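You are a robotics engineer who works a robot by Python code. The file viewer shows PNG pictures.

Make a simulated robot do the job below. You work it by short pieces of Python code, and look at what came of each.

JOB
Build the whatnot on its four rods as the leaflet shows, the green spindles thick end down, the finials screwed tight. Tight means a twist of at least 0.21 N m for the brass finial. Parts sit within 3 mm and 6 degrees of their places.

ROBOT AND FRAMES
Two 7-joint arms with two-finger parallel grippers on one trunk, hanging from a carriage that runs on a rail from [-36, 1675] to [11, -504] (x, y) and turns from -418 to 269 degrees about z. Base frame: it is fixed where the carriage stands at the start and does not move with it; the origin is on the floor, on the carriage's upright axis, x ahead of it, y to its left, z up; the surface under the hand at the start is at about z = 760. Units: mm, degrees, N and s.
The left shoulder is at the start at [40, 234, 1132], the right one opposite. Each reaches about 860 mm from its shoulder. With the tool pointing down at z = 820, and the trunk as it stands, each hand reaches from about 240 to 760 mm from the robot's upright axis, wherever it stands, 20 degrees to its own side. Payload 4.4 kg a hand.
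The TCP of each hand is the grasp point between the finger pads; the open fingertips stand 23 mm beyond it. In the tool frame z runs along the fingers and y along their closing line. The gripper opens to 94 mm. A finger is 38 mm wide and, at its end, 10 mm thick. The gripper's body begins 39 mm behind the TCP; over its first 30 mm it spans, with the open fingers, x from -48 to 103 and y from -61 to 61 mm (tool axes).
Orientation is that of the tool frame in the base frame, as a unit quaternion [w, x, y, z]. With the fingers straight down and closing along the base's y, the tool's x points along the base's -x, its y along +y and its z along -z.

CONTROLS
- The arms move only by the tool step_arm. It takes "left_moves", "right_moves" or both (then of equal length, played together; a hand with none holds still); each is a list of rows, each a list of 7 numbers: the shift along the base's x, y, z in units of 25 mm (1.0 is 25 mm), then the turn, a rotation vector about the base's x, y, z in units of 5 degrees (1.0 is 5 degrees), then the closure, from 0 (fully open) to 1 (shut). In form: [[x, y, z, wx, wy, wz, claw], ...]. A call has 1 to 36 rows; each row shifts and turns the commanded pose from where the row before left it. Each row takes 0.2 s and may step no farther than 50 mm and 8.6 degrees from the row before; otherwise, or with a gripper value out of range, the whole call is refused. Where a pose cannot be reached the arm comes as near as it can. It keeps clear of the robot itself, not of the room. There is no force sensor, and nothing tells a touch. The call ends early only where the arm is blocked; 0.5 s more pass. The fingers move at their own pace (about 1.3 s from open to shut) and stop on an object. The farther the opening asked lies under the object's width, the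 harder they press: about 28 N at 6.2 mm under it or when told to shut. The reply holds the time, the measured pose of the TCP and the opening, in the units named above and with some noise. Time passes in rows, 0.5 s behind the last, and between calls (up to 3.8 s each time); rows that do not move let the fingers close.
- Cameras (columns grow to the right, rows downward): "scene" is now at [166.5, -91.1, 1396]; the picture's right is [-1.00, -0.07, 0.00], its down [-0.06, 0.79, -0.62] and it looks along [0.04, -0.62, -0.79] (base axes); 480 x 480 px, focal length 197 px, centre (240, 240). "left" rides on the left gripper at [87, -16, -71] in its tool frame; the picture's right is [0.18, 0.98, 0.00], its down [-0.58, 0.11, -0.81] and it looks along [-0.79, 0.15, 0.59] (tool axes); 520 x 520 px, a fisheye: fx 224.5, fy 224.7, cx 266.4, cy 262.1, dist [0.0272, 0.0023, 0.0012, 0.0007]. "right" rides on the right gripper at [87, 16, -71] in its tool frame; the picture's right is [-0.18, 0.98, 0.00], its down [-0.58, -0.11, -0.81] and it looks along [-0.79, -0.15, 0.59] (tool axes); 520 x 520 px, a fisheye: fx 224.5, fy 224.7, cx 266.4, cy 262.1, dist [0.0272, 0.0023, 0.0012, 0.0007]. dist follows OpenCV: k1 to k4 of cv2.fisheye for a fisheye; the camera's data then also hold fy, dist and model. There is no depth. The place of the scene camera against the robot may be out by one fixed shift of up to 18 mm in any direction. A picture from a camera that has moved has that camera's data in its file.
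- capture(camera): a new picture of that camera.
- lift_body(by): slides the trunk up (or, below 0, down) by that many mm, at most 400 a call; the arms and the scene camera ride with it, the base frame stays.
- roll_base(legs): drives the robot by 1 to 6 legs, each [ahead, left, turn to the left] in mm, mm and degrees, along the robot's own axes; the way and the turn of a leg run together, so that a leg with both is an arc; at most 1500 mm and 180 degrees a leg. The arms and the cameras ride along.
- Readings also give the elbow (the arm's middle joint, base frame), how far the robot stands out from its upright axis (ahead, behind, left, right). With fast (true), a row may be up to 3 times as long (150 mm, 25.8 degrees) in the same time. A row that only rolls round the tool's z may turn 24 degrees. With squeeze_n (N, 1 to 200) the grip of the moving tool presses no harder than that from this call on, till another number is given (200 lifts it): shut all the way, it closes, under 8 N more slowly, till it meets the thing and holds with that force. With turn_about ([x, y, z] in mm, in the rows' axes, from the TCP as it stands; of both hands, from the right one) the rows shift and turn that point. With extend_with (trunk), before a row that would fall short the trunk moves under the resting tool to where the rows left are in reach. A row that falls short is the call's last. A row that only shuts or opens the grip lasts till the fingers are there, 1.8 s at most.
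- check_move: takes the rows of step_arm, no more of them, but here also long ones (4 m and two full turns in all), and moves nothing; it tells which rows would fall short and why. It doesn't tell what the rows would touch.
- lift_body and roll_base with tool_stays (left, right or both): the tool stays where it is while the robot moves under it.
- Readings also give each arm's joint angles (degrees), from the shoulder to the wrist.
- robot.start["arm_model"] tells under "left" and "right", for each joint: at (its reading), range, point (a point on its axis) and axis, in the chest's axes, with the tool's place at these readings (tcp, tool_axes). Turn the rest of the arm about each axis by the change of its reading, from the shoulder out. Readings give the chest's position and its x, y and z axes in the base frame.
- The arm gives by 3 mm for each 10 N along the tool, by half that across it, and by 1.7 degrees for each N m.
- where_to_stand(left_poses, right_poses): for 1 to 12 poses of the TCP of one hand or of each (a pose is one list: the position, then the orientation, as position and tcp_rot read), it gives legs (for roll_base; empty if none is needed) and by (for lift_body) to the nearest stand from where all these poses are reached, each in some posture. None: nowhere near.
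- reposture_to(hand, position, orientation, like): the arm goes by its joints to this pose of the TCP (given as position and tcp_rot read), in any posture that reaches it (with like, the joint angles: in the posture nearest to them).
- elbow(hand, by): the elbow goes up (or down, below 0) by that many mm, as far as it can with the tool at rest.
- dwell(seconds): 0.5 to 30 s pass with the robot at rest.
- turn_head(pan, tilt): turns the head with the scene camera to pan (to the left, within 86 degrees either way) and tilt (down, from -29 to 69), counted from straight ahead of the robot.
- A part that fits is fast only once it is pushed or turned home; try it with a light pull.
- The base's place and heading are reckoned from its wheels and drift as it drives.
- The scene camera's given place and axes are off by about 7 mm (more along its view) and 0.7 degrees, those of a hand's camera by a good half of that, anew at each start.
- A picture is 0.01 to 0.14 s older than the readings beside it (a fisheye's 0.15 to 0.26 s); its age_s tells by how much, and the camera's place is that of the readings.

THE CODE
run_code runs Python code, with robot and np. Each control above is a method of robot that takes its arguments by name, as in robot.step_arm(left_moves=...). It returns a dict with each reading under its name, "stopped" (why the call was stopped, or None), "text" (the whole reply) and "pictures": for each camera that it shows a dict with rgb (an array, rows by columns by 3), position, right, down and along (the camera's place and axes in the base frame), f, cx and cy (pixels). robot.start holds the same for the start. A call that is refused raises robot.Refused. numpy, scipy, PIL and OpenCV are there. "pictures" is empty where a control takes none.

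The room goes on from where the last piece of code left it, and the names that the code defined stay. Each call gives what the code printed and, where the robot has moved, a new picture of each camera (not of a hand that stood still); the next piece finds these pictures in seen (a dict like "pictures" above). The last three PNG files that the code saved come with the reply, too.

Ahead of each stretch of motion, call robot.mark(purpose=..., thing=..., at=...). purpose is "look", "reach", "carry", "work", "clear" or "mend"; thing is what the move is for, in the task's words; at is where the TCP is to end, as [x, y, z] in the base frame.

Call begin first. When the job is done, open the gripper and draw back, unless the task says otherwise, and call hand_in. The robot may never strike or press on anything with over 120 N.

Request:
begin()

```text
The code runs in /workdir/runs/start0.
time_s: 0.0
left_position: [444.6, -51.5, 1033.6]
left_tcp_rot: [0.0, 0.0, 1.0, 0.0]
left_gripper_width: 93.7
left_joint angles: [77.3, 5.8, -64.9, 99.6, 80.4, -115.2, 88.9]
left_elbow: [411.3, 245.7, 1060.9]
right_position: [319.6, -480.4, 1067.3]
right_tcp_rot: [0.0, -0.001, 1.0, -0.001]
right_gripper_width: 93.9
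right_joint angles: [-13.9, 81.1, 38.6, 124.1, 96.6, -115.2, 31.4]
right_elbow: [53.2, -608.7, 1088.7]
trunk travel left (down, up): [-269.0, 501.0]
robot x, y, heading: [-2.2, 2.1, -0.0]
stands out: [500.0, 94.0, 312.0, 680.0]
chest position: [1.3, 0.6, 1131.7]
chest axes: [[1.0, 0.0, 0.0], [0.0, 1.0, 0.0], [0.0, 0.0, 1.0]]
head pan, tilt: [-85.9, 51.9]
at 0 s; pictures: scene, right, left
```

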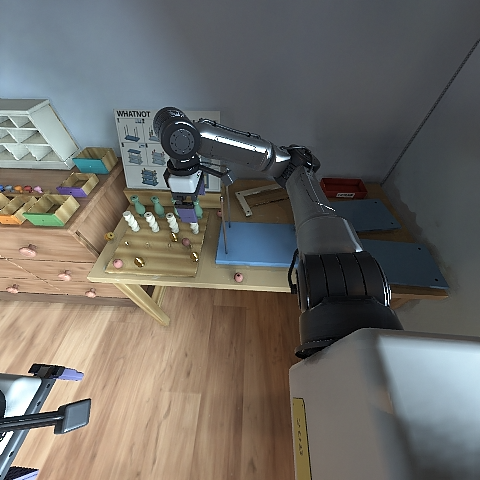

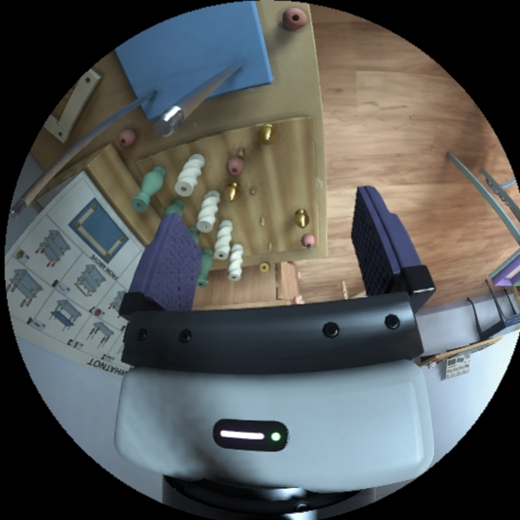

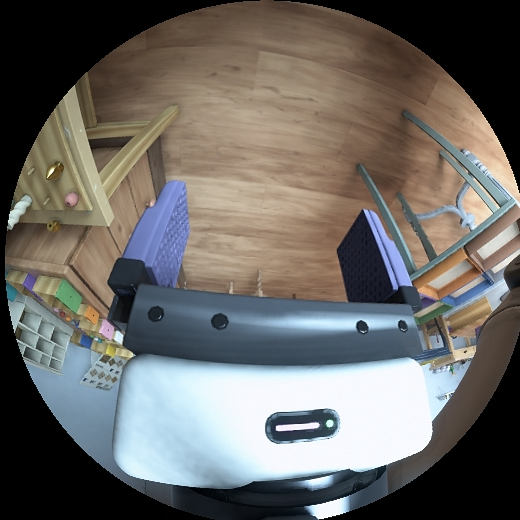

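```python
from PIL import Image
import cv2, json
print(robot.start.keys())
print(robot.start['arm_model'])
for k,v in robot.start['pictures'].items():
    print(k,{a:b for a,b in v.items() if a!='rgb'})
def crop(p,box,s,name):
    im=Image.fromarray(p['rgb'] if isinstance(p,dict) else p).crop(box)
    im=im.resize((int(im.width*s),int(im.height*s)),Image.LANCZOS); im.save(name)
P=robot.start['pictures']
crop(P['scene'],(80,90,280,300),5,'a.png')
crop(P['scene'],(200,140,460,310),4,'b.png')
crop(P['right'],(0,0,340,380),3,'c.png')
print([m for m in dir(robot) if not m.startswith('_')])
```

```text
dict_keys(['stopped', 'text', 'time_s', 'left_position', 'left_tcp_rot', 'left_gripper_width', 'left_joint angles', 'left_elbow', 'right_position', 'right_tcp_rot', 'right_gripper_width', 'right_joint angles', 'right_elbow', 'trunk travel left (down, up)', 'robot x, y, heading', 'stands out', 'chest position', 'chest axes', 'head pan, tilt', 'pictures', 'arm_model'])
{'left': {'at': [77.26, 5.78, -64.87, 99.64, 80.45, -115.17, 88.9], 'range': [[-66.0, 170.0], [-23.0, 147.0], [-147.0, 147.0], [2.0, 144.0], [-164.0, 164.0], [-115.0, 115.0], [-172.0, 172.0]], 'point': [[40.0, 161.4, 0.0], [40.0, 234.3, 0.0], [149.0, 245.7, -24.6], [409.1, 243.9, -69.8], [441.8, 148.1, -30.2], [445.7, -52.2, 63.9], [445.7, -52.2, 8.9]], 'axis': [[0.0, -1.0, 0.0], [0.2205, 0.0, 0.9754], [-0.9704, -0.1008, 0.2194], [-0.1579, -0.4225, -0.8925], [-0.0176, 0.9049, -0.4252], [-0.9998, -0.0194, 0.0001], [0.0001, 0.0, 1.0]], 'slides': [False, False, False, False, False, False, False], 'tcp': [445.7, -52.2, -98.1], 'tool_axes': [[-1.0, -0.0001, 0.0001], [-0.0001, 1.0, 0.0], [-0.0001, 0.0, -1.0]]}, 'right': {'at': [-13.87, 81.1, 38.6, 124.07, 96.64, -115.17, 31.42], 'range': [[-66.0, 170.0], [-23.0, 147.0],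 [-147.0, 147.0], [2.0, 144.0], [-164.0, 164.0], [-115.0, 115.0], [-172.0, 172.0]], 'point': [[40.0, -161.4, 0.0], [40.0, -234.4, 0.0], [35.8, -345.3, -16.9], [54.5, -607.4, -43.4], [149.7, -585.3, 4.1], [320.5, -480.5, 98.1], [320.5, -480.6, 43.1]], 'axis': [[0.0, -1.0, 0.0], [-0.9709, 0.0, 0.2396], [-0.0371, -0.988, -0.1502], [-0.4206, -0.121, 0.8991], [0.7716, 0.4735, 0.4247], [0.5226, -0.8526, 0.0012], [0.0001, -0.0014, -1.0]], 'slides': [False, False, False, False, False, False, False], 'tcp': [320.6, -480.7, -63.9], 'tool_axes': [[-1.0, -0.0015, -0.0001], [-0.0015, 1.0, -0.0014], [0.0001, -0.0014, -1.0]]}}
scene {'position': array([ 166.5,  -91.1, 1396. ]), 'right': array([-0.9974, -0.0717,  0.    ]), 'down': array([-0.0565,  0.785 , -0.617 ]), 'along': array([ 0.0443, -0.6154, -0.787 ]), 'f': 197.3, 'cx': 240.0, 'cy': 240.0, 'age_s': 0.08}
right {'position': array([ 231.5, -464.9, 1139.6]), 'right': array([ 0.1838,  0.983 , -0.0016]), 'down': array([ 0.5819, -0.1074,  0.8062]), 'along': array([ 0.7923, -0.1491, -0.5917]), 'f': 224.5, 'cx': 266.4, 'cy': 262.1, 'fy': 224.7, 'dist': array([0.0272, 0.0023, 0.0012, 0.0007]), 'model': 'fisheye', 'age_s': 0.174}
left {'position': array([ 359.3,  -68.9, 1107.2]), 'right': array([-0.1854,  0.9827,  0.001 ]), 'down': array([0.5801, 0.1086, 0.8073]), 'along': array([ 0.7932,  0.1501, -0.5902]), 'f': 224.5, 'cx': 266.4, 'cy': 262.1, 'fy': 224.7, 'dist': array([0.0272, 0.0023, 0.0012, 0.0007]), 'model': 'fisheye', 'age_s': 0.233}
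['Refused', 'start']
at 0 s; pictures: a.png, b.png, c.png
```

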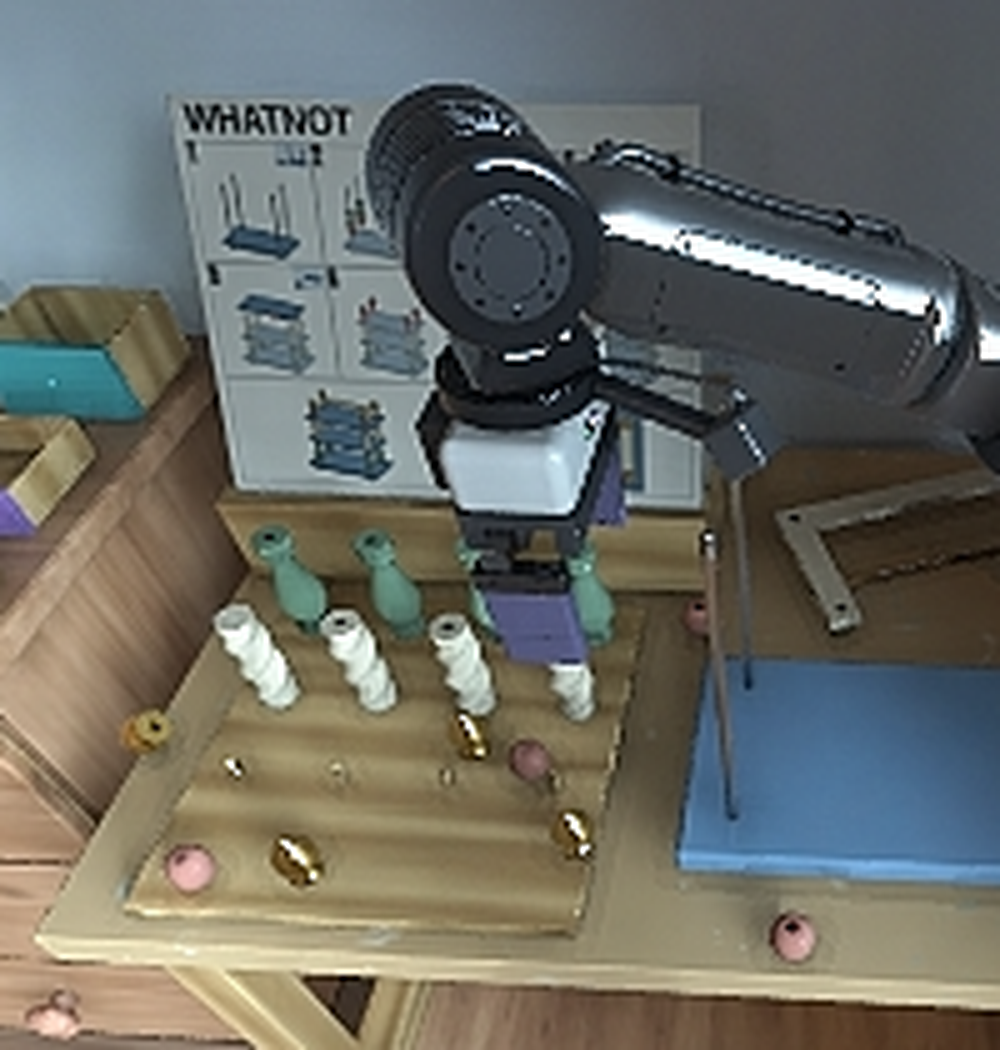

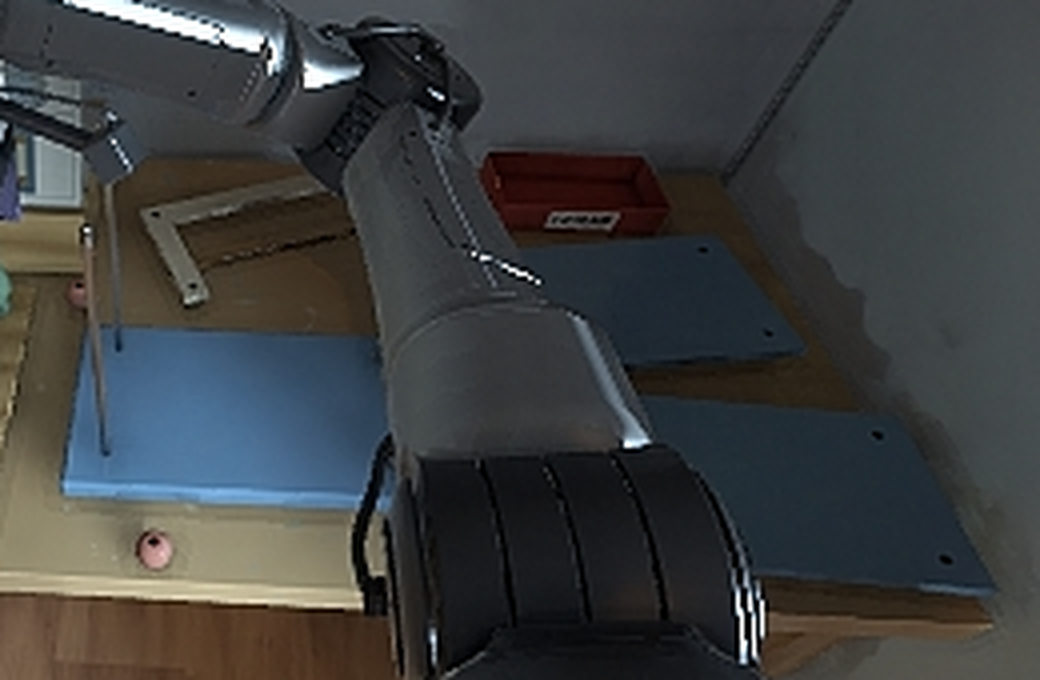

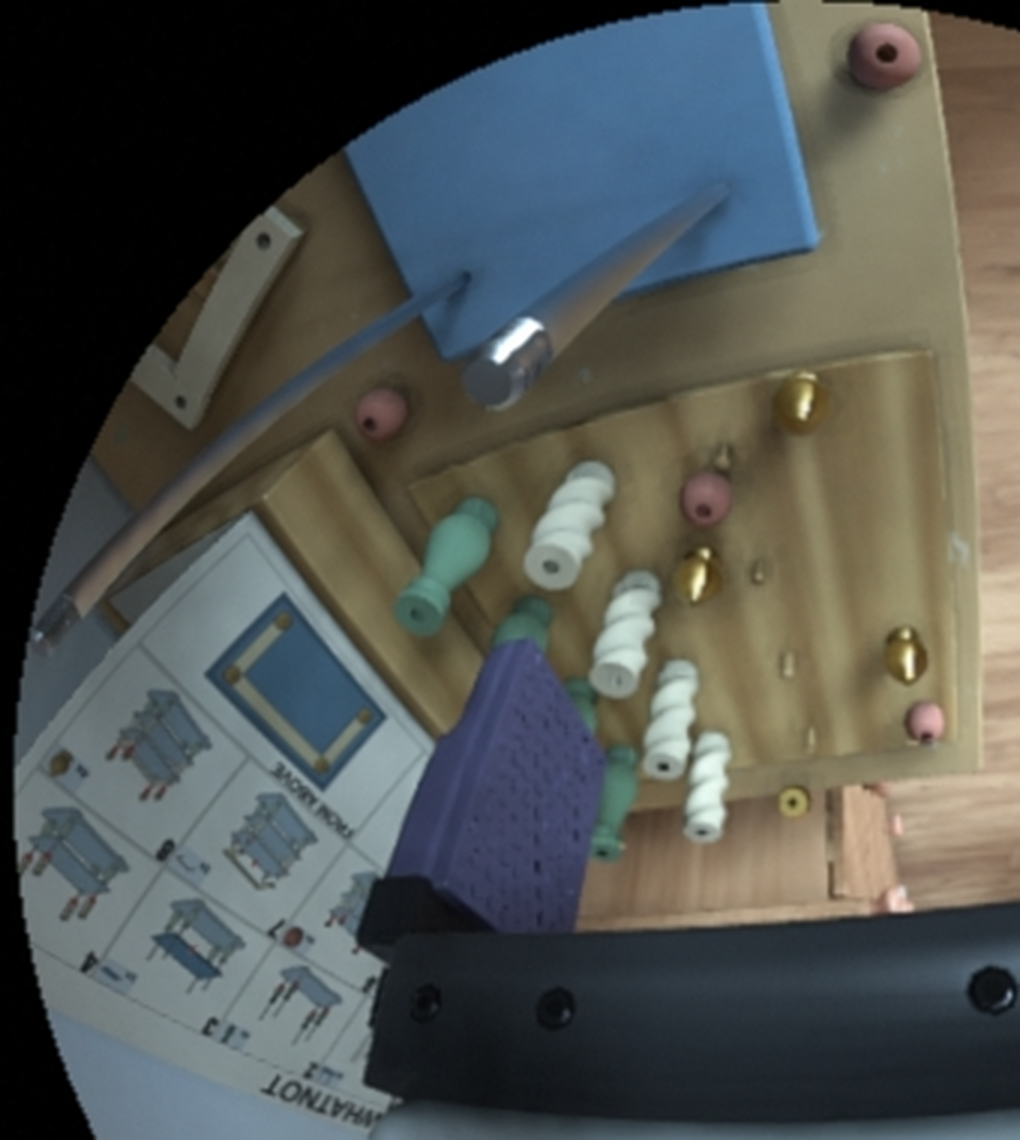

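```python
from scipy.spatial.transform import Rotation as Rot
from scipy.optimize import least_squares
np.set_printoptions(precision=2,suppress=True,linewidth=160)
def camR(p): return np.array([p['right'],p['down'],p['along']],float)
def proj(p,X):
    X=np.asarray(X,float); c=(X-np.asarray(p['position']))@camR(p).T
    if p.get('model')=='fisheye':
        r=np.hypot(c[...,0],c[...,1]); th=np.arctan2(r,c[...,2]); k=p['dist']
        td=th*(1+k[0]*th**2+k[1]*th**4+k[2]*th**6+k[3]*th**8); s=td/np.maximum(r,1e-9)
        return np.stack([p['cx']+p['f']*c[...,0]*s,p['cy']+p['fy']*c[...,1]*s],-1)
    return np.stack([p['cx']+p['f']*c[...,0]/c[...,2],p['cy']+p['f']*c[...,1]/c[...,2]],-1)
def ray(p,uv):
    uv=np.asarray(uv,float)
    x=(uv[...,0]-p['cx'])/p['f']; y=(uv[...,1]-p['cy'])/p.get('fy',p['f'])
    if p.get('model')=='fisheye':
        td=np.hypot(x,y); th=td.copy(); k=p['dist']
        for i in range(15):
            th=th-(th*(1+k[0]*th**2+k[1]*th**4+k[2]*th**6+k[3]*th**8)-td)/(1+3*k[0]*th**2+5*k[1]*th**4+7*k[2]*th**6+9*k[3]*th**8)
        s=np.sin(th)/np.maximum(td,1e-9); c=np.stack([x*s,y*s,np.cos(th)],-1)
    else:
        c=np.stack([x,y,np.ones_like(x)],-1); c/=np.linalg.norm(c,axis=-1,keepdims=True)
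    return c@camR(p)
def onz(p,uv,z):
    d=ray(p,uv); o=np.asarray(p['position'],float); t=(z-o[2])/d[...,2]; return o+d*np.asarray(t)[...,None]
def tri(obs):
    A=np.zeros((3,3));b=np.zeros(3)
    for p,uv in obs:
        d=ray(p,uv);M=np.eye(3)-np.outer(d,d);A+=M;b+=M@np.asarray(p['position'])
    X=np.linalg.solve(A,b); return X,[np.round(proj(p,X)-np.array(uv),1) for p,uv in obs]
def virt(p,target,fov=40,n=900,up=(0,0,1),name=None):
    o=np.asarray(p['position'],float); a=np.asarray(target,float)-o; a/=np.linalg.norm(a)
    r=np.cross(a,up); r/=np.linalg.norm(r); d=np.cross(a,r); f=n/2/np.tan(np.radians(fov/2))
    q=dict(position=o,right=r,down=d,along=a,f=f,cx=n/2,cy=n/2)
    u,v=np.meshgrid(np.arange(n),np.arange(n)); uv=proj(p,o+100*ray(q,np.stack([u,v],-1)))
    q['rgb']=cv2.remap(np.asarray(p['rgb']),uv[...,0].astype('f4'),uv[...,1].astype('f4'),cv2.INTER_CUBIC)
    if name: Image.fromarray(q['rgb']).save(name)
    return q
def cap(c,n=1):
    ps=[robot.capture(camera=c)['pictures'][c] for i in range(n)]
    p=dict(ps[0])
    p['rgb']=np.mean([q['rgb'] for q in ps],0).round().astype('u1')
    for k in ['position','right','down','along']: p[k]=np.mean([q[k] for q in ps],0)
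    return p
R0=cap('right',6); S0=cap('scene',6); L0=cap('left',3)
print({k:v for k,v in R0.items() if k!='rgb'})
print({k:v for k,v in S0.items() if k!='rgb'})
q=virt(R0,R0['position']+ray(R0,[75,275])*300,fov=75,n=1200,name='a.png')
# triangulate some
def sa(u,v): return [80+u/5-0.5,90+v/5-0.5]
def rc(u,v): return [u/3-0.5,v/3-0.5]
for n,a,b in [('bead front',(793,937),(884,55)),('rod foot front',(733,818),(724,190)),('rod foot back',(749,688),(467,275)),('rod top front',(708,538),(490,385)),('bead back',(700,617),(381,413)),('white4',(233,622),(705,833)),('white3',(340,626),(664,767)),('bead',(190,868),(926,720)),('brass',(148,731),(794,802)),('tray corner',(578,930),(932,352)),('base corner',(680,850),(817,247))]:
    print(n,*tri([(S0,sa(*a)),(R0,rc(*b))]))
```

```text
{'position': array([ 231.5, -464.9, 1139.6]), 'right': array([ 0.18,  0.98, -0.  ]), 'down': array([ 0.58, -0.11,  0.81]), 'along': array([ 0.79, -0.15, -0.59]), 'f': 224.5, 'cx': 266.4, 'cy': 262.1, 'fy': 224.7, 'dist': array([0.03, 0.  , 0.  , 0.  ]), 'model': 'fisheye', 'age_s': 0.174}
{'position': array([ 166.5,  -91.1, 1396. ]), 'right': array([-1.  , -0.07,  0.  ]), 'down': array([-0.06,  0.79, -0.62]), 'along': array([ 0.04, -0.62, -0.79]), 'f': 197.3, 'cx': 240.0, 'cy': 240.0, 'age_s': 0.08}
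bead front [ 196.04 -420.32  761.34] [array([ 0.3, -0. ]), array([0.2, 0.6])]
rod foot front [ 248.66 -504.63  782.39] [array([-0.,  0.]), array([-0.1, -0. ])]
rod foot back [ 251.02 -646.34  770.33] [array([0.2, 0. ]), array([0.1, 0.6])]
rod top front [ 252.14 -518.45 1038.25] [array([-0.8, -0.1]), array([-1.7, -4.2])]
bead back [ 312.39 -763.4   735.33] [array([0.1, 0.2]), array([-0.2,  0.4])]
white4 [ 655.96 -620.01  851.61] [array([-0.6, -1.1]), array([ 0.8, -1.8])]
white3 [ 573.65 -625.51  847.54] [array([-0.7, -1.1]), array([ 0.8, -2.1])]
bead [ 643.99 -438.83  774.68] [array([-0.5, -0.4]), array([ 0.1, -0.8])]
brass [ 741.46 -566.48  771.11] [array([-0.5, -0.6]), array([ 0.3, -1. ])]
tray corner [ 354.08 -415.84  759.88] [array([-0.7, -0.2]), array([-0.2, -1.5])]
base corner [ 283.33 -467.89  791.75] [array([-0.3,  0. ]), array([-0.3, -0.6])]
at 0 s; pictures: a.png
```

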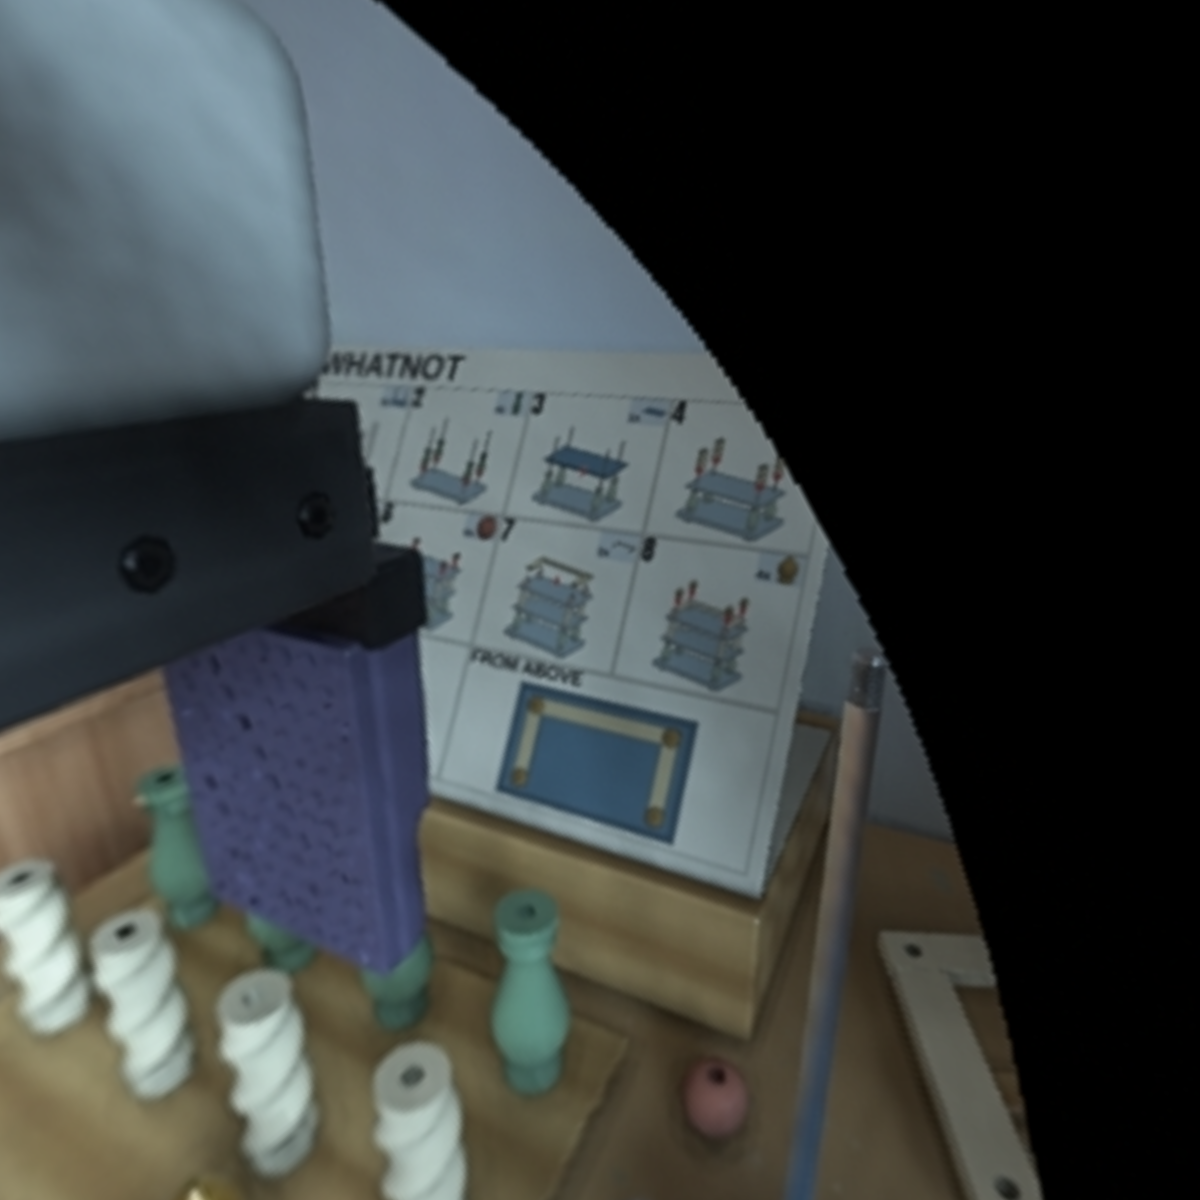

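```python
from PIL import ImageDraw
def topview(p,z,x0,x1,y0,y1,s=1.0,name=None,grid=100):
    # picture as seen by someone facing -y: right=-x, up=-y
    W=int((x1-x0)*s);H=int((y1-y0)*s)
    u,v=np.meshgrid(np.arange(W),np.arange(H)); X=np.stack([x1-u/s,y0+v/s,np.full(u.shape,z)],-1)
    uv=proj(p,X); im=cv2.remap(np.asarray(p['rgb']),uv[...,0].astype('f4'),uv[...,1].astype('f4'),cv2.INTER_CUBIC)
    I=Image.fromarray(im);D=ImageDraw.Draw(I)
    if grid:
        for x in np.arange(np.ceil(x0/grid)*grid,x1,grid):
            D.text(((x1-x)*s+2,2),str(int(x)),fill=(255,255,0))
            for y in np.arange(np.ceil(y0/grid)*grid,y1,grid):
                a,b=(x1-x)*s,(y-y0)*s; D.line([a-3,b,a+3,b],fill=(255,255,0)); D.line([a,b-3,a,b+3],fill=(255,255,0))
        for y in np.arange(np.ceil(y0/grid)*grid,y1,grid): D.text((2,(y-y0)*s+2),str(int(y)),fill=(255,255,0))
    if name: I.save(name)
    return I
topview(S0,760,-800,900,-1100,-200,0.9,'a.png')
virt(R0,[741,-566,771],fov=25,n=700,name='b.png')
virt(S0,[741,-566,771],fov=25,n=700,name='c.png')
```

```text
at 0 s; pictures: a.png, b.png, c.png
```

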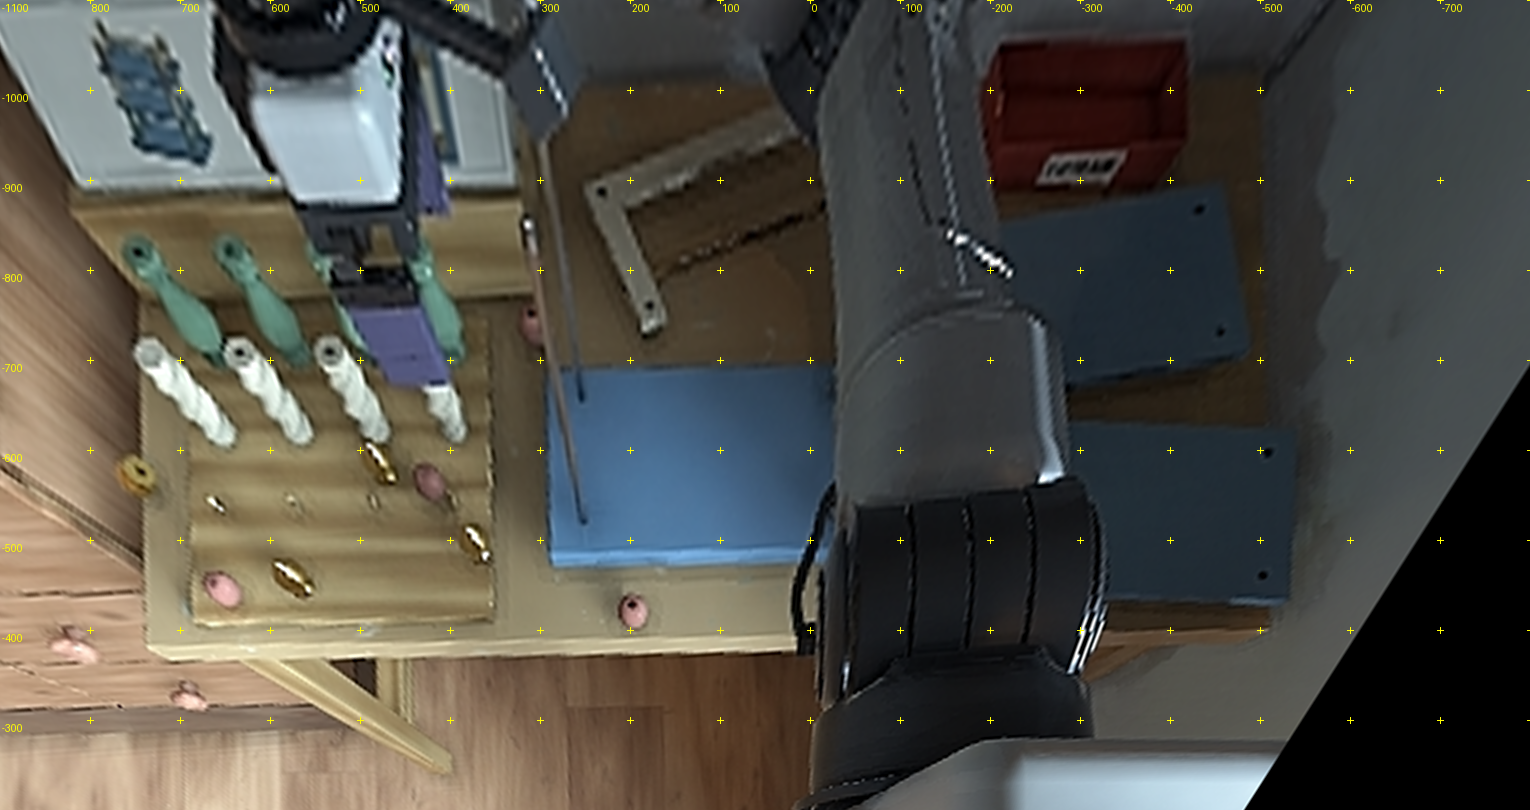

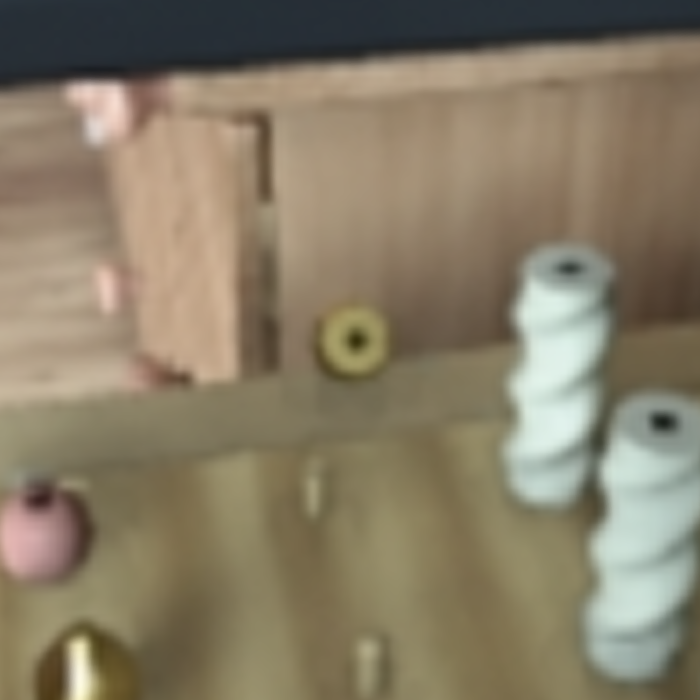

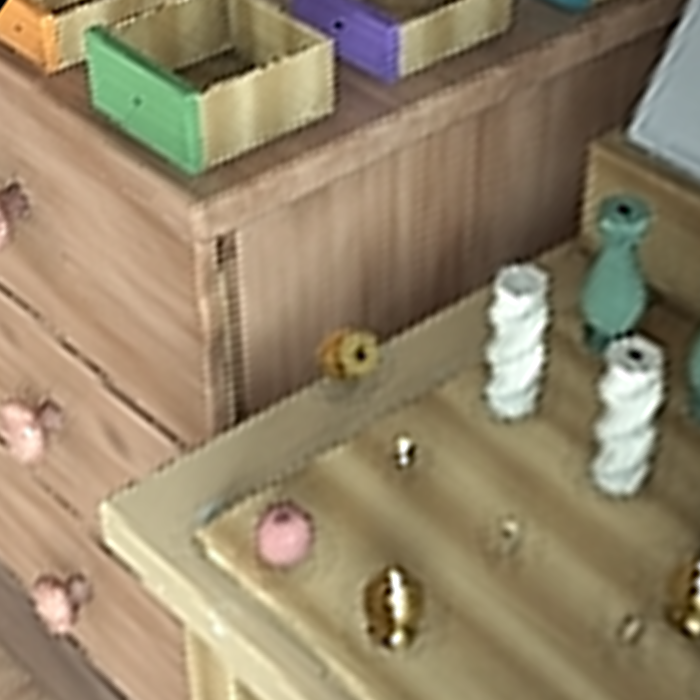

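```python
AM=robot.start['arm_model']
def fk(h,q,chest=None):
    m=AM[h]; T=np.eye(4); pts=[]; axs=[]
    for i in range(7):
        p=np.array(m['point'][i]); a=np.array(m['axis'][i]); a=a/np.linalg.norm(a)
        pts.append(T[:3,:3]@p+T[:3,3]); axs.append(T[:3,:3]@a)
        R=Rot.from_rotvec(a*np.radians(q[i]-m['at'][i])).as_matrix(); E=np.eye(4); E[:3,:3]=R; E[:3,3]=p-R@p; T=T@E
    pos=T[:3,:3]@np.array(m['tcp'])+T[:3,3]; R=T[:3,:3]@np.array(m['tool_axes']).T
    pts=np.array(pts); axs=np.array(axs)
    if chest is not None:
        c,C=chest; pos=c+C@pos; R=C@R; pts=c+pts@C.T; axs=axs@C.T
    return pos,R,pts,axs
for h in ['left','right']:
    pos,R,pts,axs=fk(h,[0,0,0,0,0,0,0]); print(h,pos,'\n',R,'\n',pts,'\n',axs)
crop(S0,(300,20,480,360),4,'a.png')
crop(S0,(0,80,180,340),5,'b.png')
print(robot.start['text'])
try:
    r=robot.check_move(right_moves=[[0,4,4,0,0,0,0]]); print(r)
except Exception as e: print(e)
```

```text
left [  40.1   234.45 -861.9 ] 
 [[-1.  0.  0.]
 [ 0.  1.  0.]
 [-0.  0. -1.]] 
 [[  40.    161.4     0.  ]
 [  40.    234.3     0.  ]
 [  40.04  234.39 -112.32]
 [  71.36  234.38 -374.46]
 [  40.1   234.42 -478.57]
 [  40.08  234.44 -699.9 ]
 [  40.08  234.44 -754.9 ]] 
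 [[ 0. -1.  0.]
 [ 1.  0.  0.]
 [-0. -0.  1.]
 [-0. -1. -0.]
 [ 0. -0.  1.]
 [-0. -1. -0.]
 [-0. -0.  1.]]
right [  40.33 -234.28 -861.93] 
 [[-1. -0.  0.]
 [-0.  1.  0.]
 [-0.  0. -1.]] 
 [[  40.   -161.4     0.  ]
 [  40.   -234.4     0.  ]
 [  39.99 -234.35 -112.26]
 [  71.37 -234.34 -374.49]
 [  40.21 -234.33 -478.59]
 [  40.24 -234.32 -699.93]
 [  40.23 -234.33 -754.93]] 
 [[ 0. -1.  0.]
 [-1.  0. -0.]
 [ 0. -0. -1.]
 [ 0. -1. -0.]
 [ 0.  0. -1.]
 [ 0. -1. -0.]
 [ 0.  0. -1.]]
time_s: 0.0
left_position: [444.6, -51.5, 1033.6]
left_tcp_rot: [0.0, 0.0, 1.0, 0.0]
left_gripper_width: 93.7
left_joint angles: [77.3, 5.8, -64.9, 99.6, 80.4, -115.2, 88.9]
left_elbow: [411.3, 245.7, 1060.9]
right_position: [319.6, -480.4, 1067.3]
right_tcp_rot: [0.0, -0.001, 1.0, -0.001]
right_gripper_width: 93.9
right_joint angles: [-13.9, 81.1, 38.6, 124.1, 96.6, -115.2, 31.4]
right_elbow: [53.2, -608.7, 1088.7]
trunk travel left (down, up): [-269.0, 501.0]
robot x, y, heading: [-2.2, 2.1, -0.0]
stands out: [500.0, 94.0, 312.0, 680.0]
chest position: [1.3, 0.6, 1131.7]
chest axes: [[1.0, 0.0, 0.0], [0.0, 1.0, 0.0], [0.0, 0.0, 1.0]]
head pan, tilt: [-85.9, 51.9]
{'stopped': None, 'text': 'every row is in reach', 'every row is in reach': '', 'pictures': {}}
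at 0 s; pictures: scene, a.png, b.png
```

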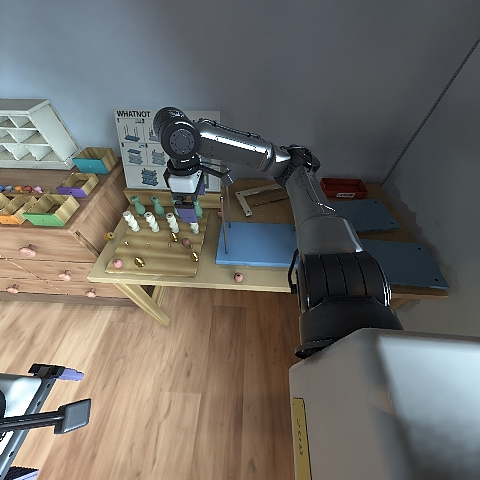

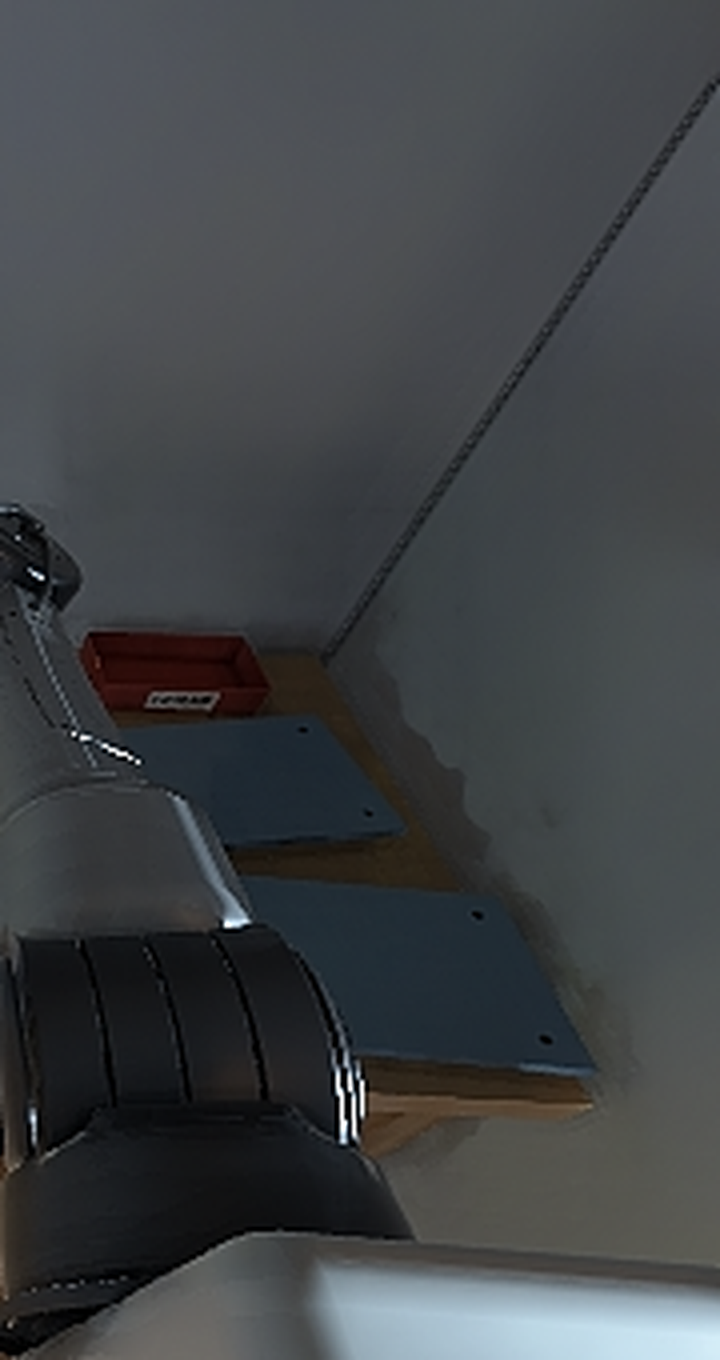

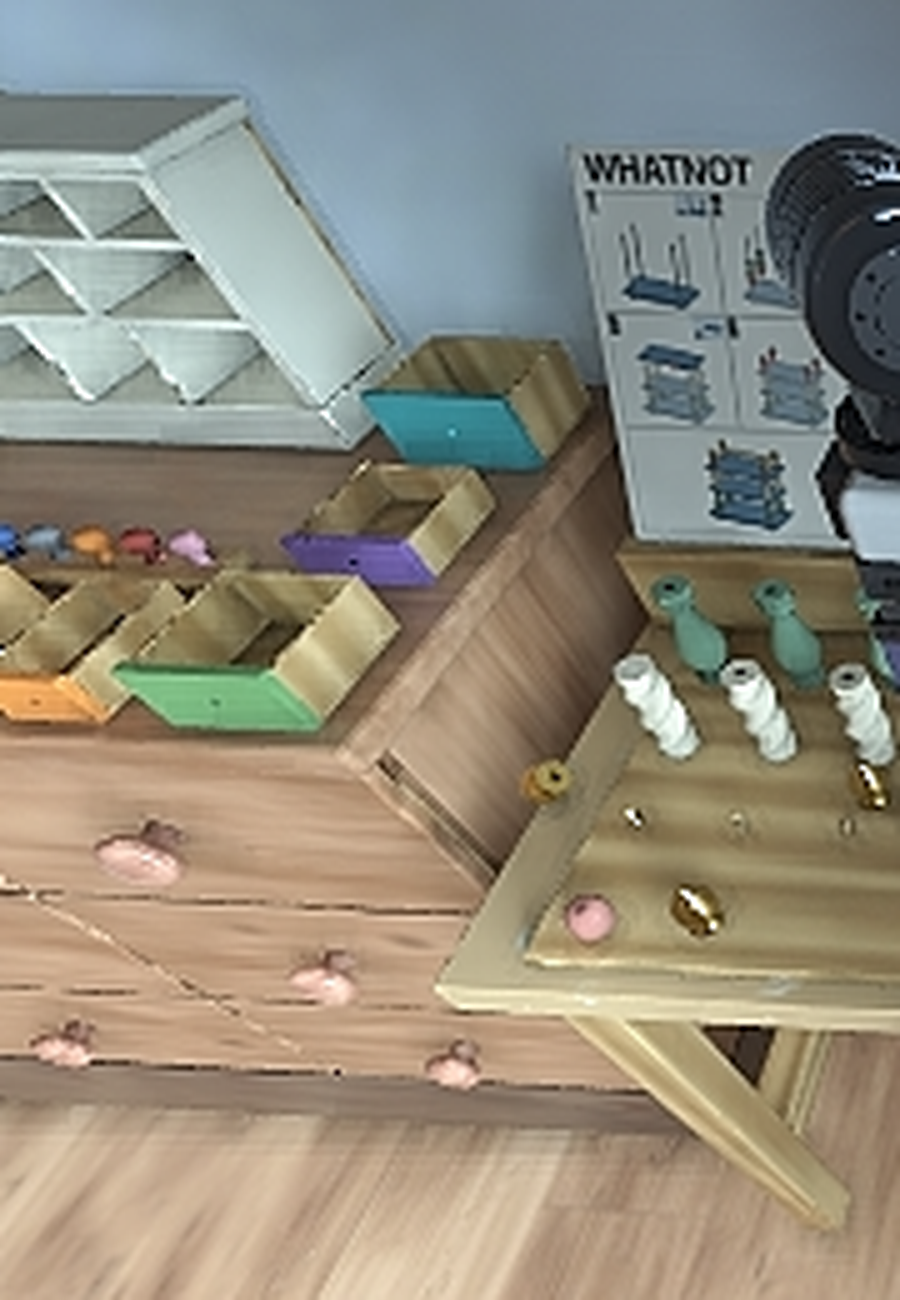

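```python
print(onz(L0,[360,165],0),onz(L0,[405,115],0),onz(R0,[450,153],0))
virt(L0,L0['position']+np.array([300,1000,-500]),fov=100,n=900,name='a.png')
virt(R0,R0['position']+np.array([300,1000,-500]),fov=80,n=900,name='b.png')
print('chair foot',tri([(L0,[405,115]),(R0,[450,153])]))
print('drawers top corner',tri([(S0,[340/5,80+748/5]),(L0,[107,318])]))
```

```text
[836.95 560.57   0.  ] [469.76 672.01   0.  ] [837.5  582.93   0.  ]
chair foot (array([446.46,  83.74, 693.04]), [array([-64.7,  -1.1]), array([39.4, -4.1])])
drawers top corner (array([ 660.59, -327.89, 1010.77]), [array([-27.4,  20.4]), array([-40.6, -11.5])])
at 0 s; pictures: a.png, b.png
```

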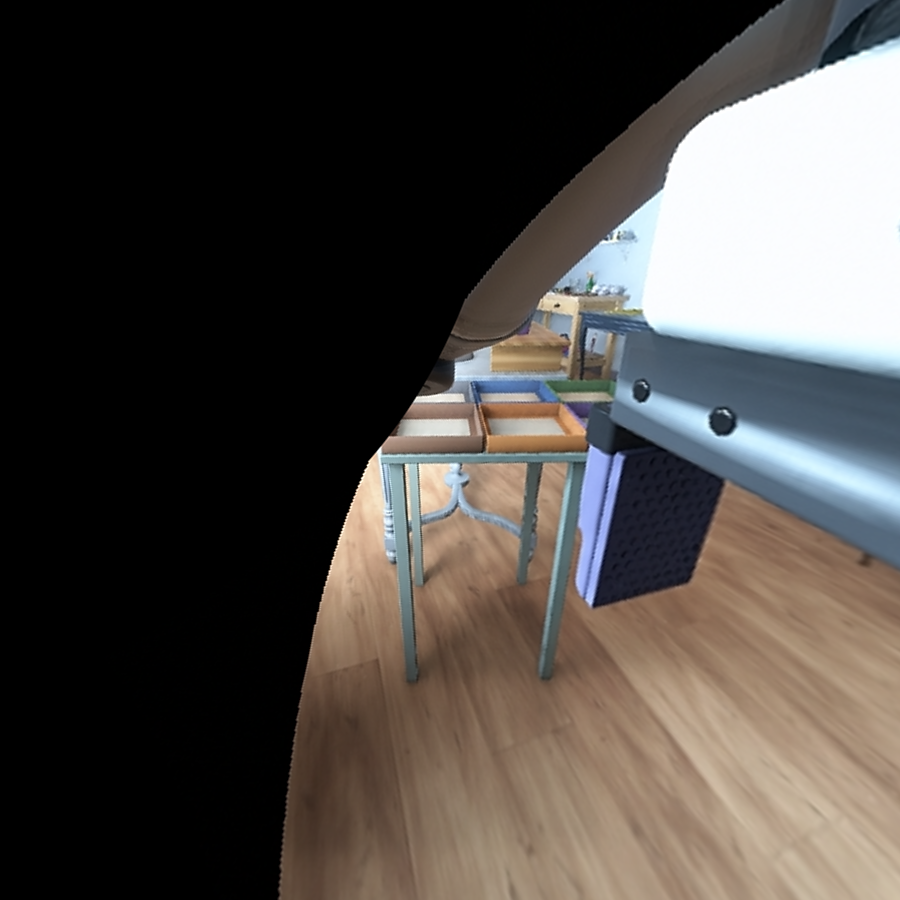

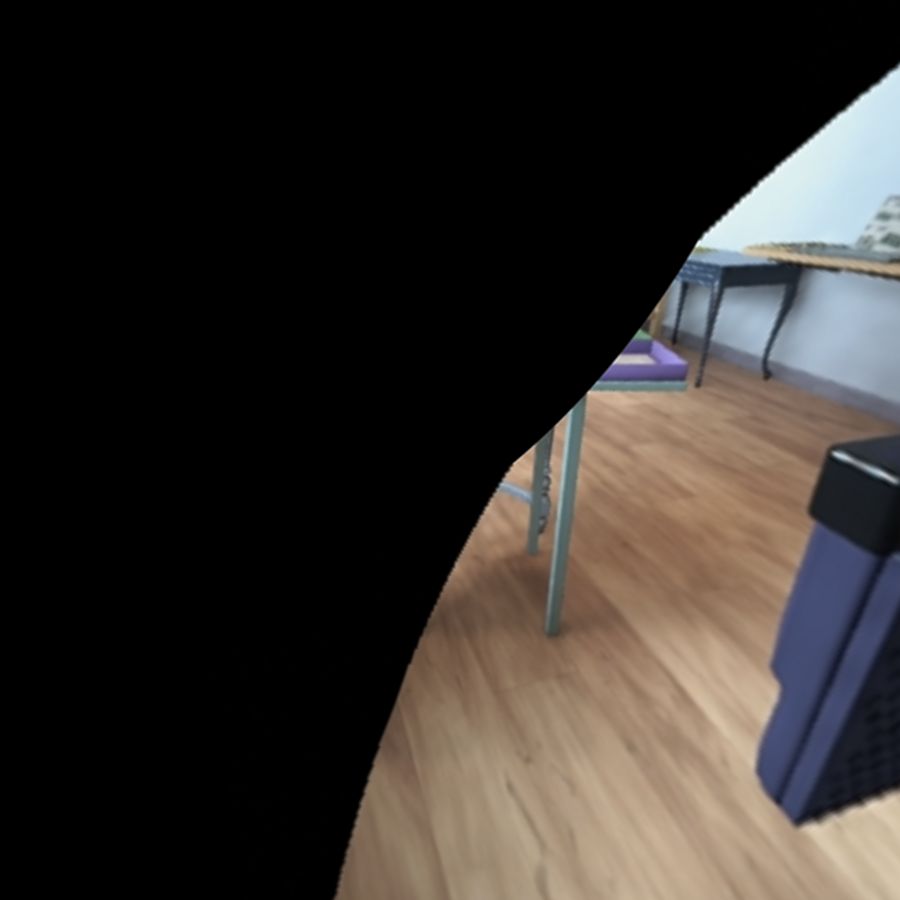

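```python
LOG=[]
def show(r,keys=None):
    print('stopped:',r['stopped'])
    for k,v in r.items():
        if k in('pictures','text','stopped','arm_model','chest axes'): continue
        if keys is None or any(s in k for s in keys): print(' ',k,v)
robot.mark(purpose='reach',thing='green spindles: bring the trunk round to face the table',at=[320,-280,1167])
r=robot.lift_body(by=100); show(r,['position'])
R1=cap('right',4); S1=cap('scene',4); L1=cap('left',3)
r=robot.roll_base(legs=[[0,200,0]]); show(r)
R2=cap('right',4); S2=cap('scene',4); L2=cap('left',3)
Image.fromarray(R1['rgb']).resize((1040,1040),Image.LANCZOS).save('a.png')
crop(S2,(80,60,440,260),4,'b.png')
print(robot.capture(camera='scene').keys())
```

```text
stopped: None
  left_position [445.4, -51.3, 1133.0]
  right_position [319.8, -480.4, 1167.3]
  chest position [-0.7, 0.2, 1232.8]
stopped: None
  time_s 3.7
  left_position [440.4, 143.9, 1134.0]
  left_tcp_rot [0.0, 0.001, 1.0, 0.0]
  left_gripper_width 93.7
  left_joint angles [77.1, 5.7, -64.8, 99.6, 80.2, -115.2, 88.8]
  left_elbow [402.7, 440.0, 1161.7]
  right_position [314.1, -283.3, 1167.9]
  right_tcp_rot [0.0, 0.0, 1.0, -0.001]
  right_gripper_width 93.9
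  right_joint angles [-13.6, 80.9, 38.3, 124.2, 96.4, -115.3, 31.4]
  right_elbow [45.8, -410.7, 1185.9]
  trunk travel left (down, up) [-370.0, 400.0]
  robot x, y, heading [-5.8, 198.5, -0.2]
  stands out [500.0, 94.0, 312.0, 680.0]
  chest position [-5.2, 198.5, 1232.5]
  head pan, tilt [-85.9, 51.9]
dict_keys(['stopped', 'text', 'taken', 'pictures'])
at 4 s; pictures: scene, right, left, a.png, b.png
```

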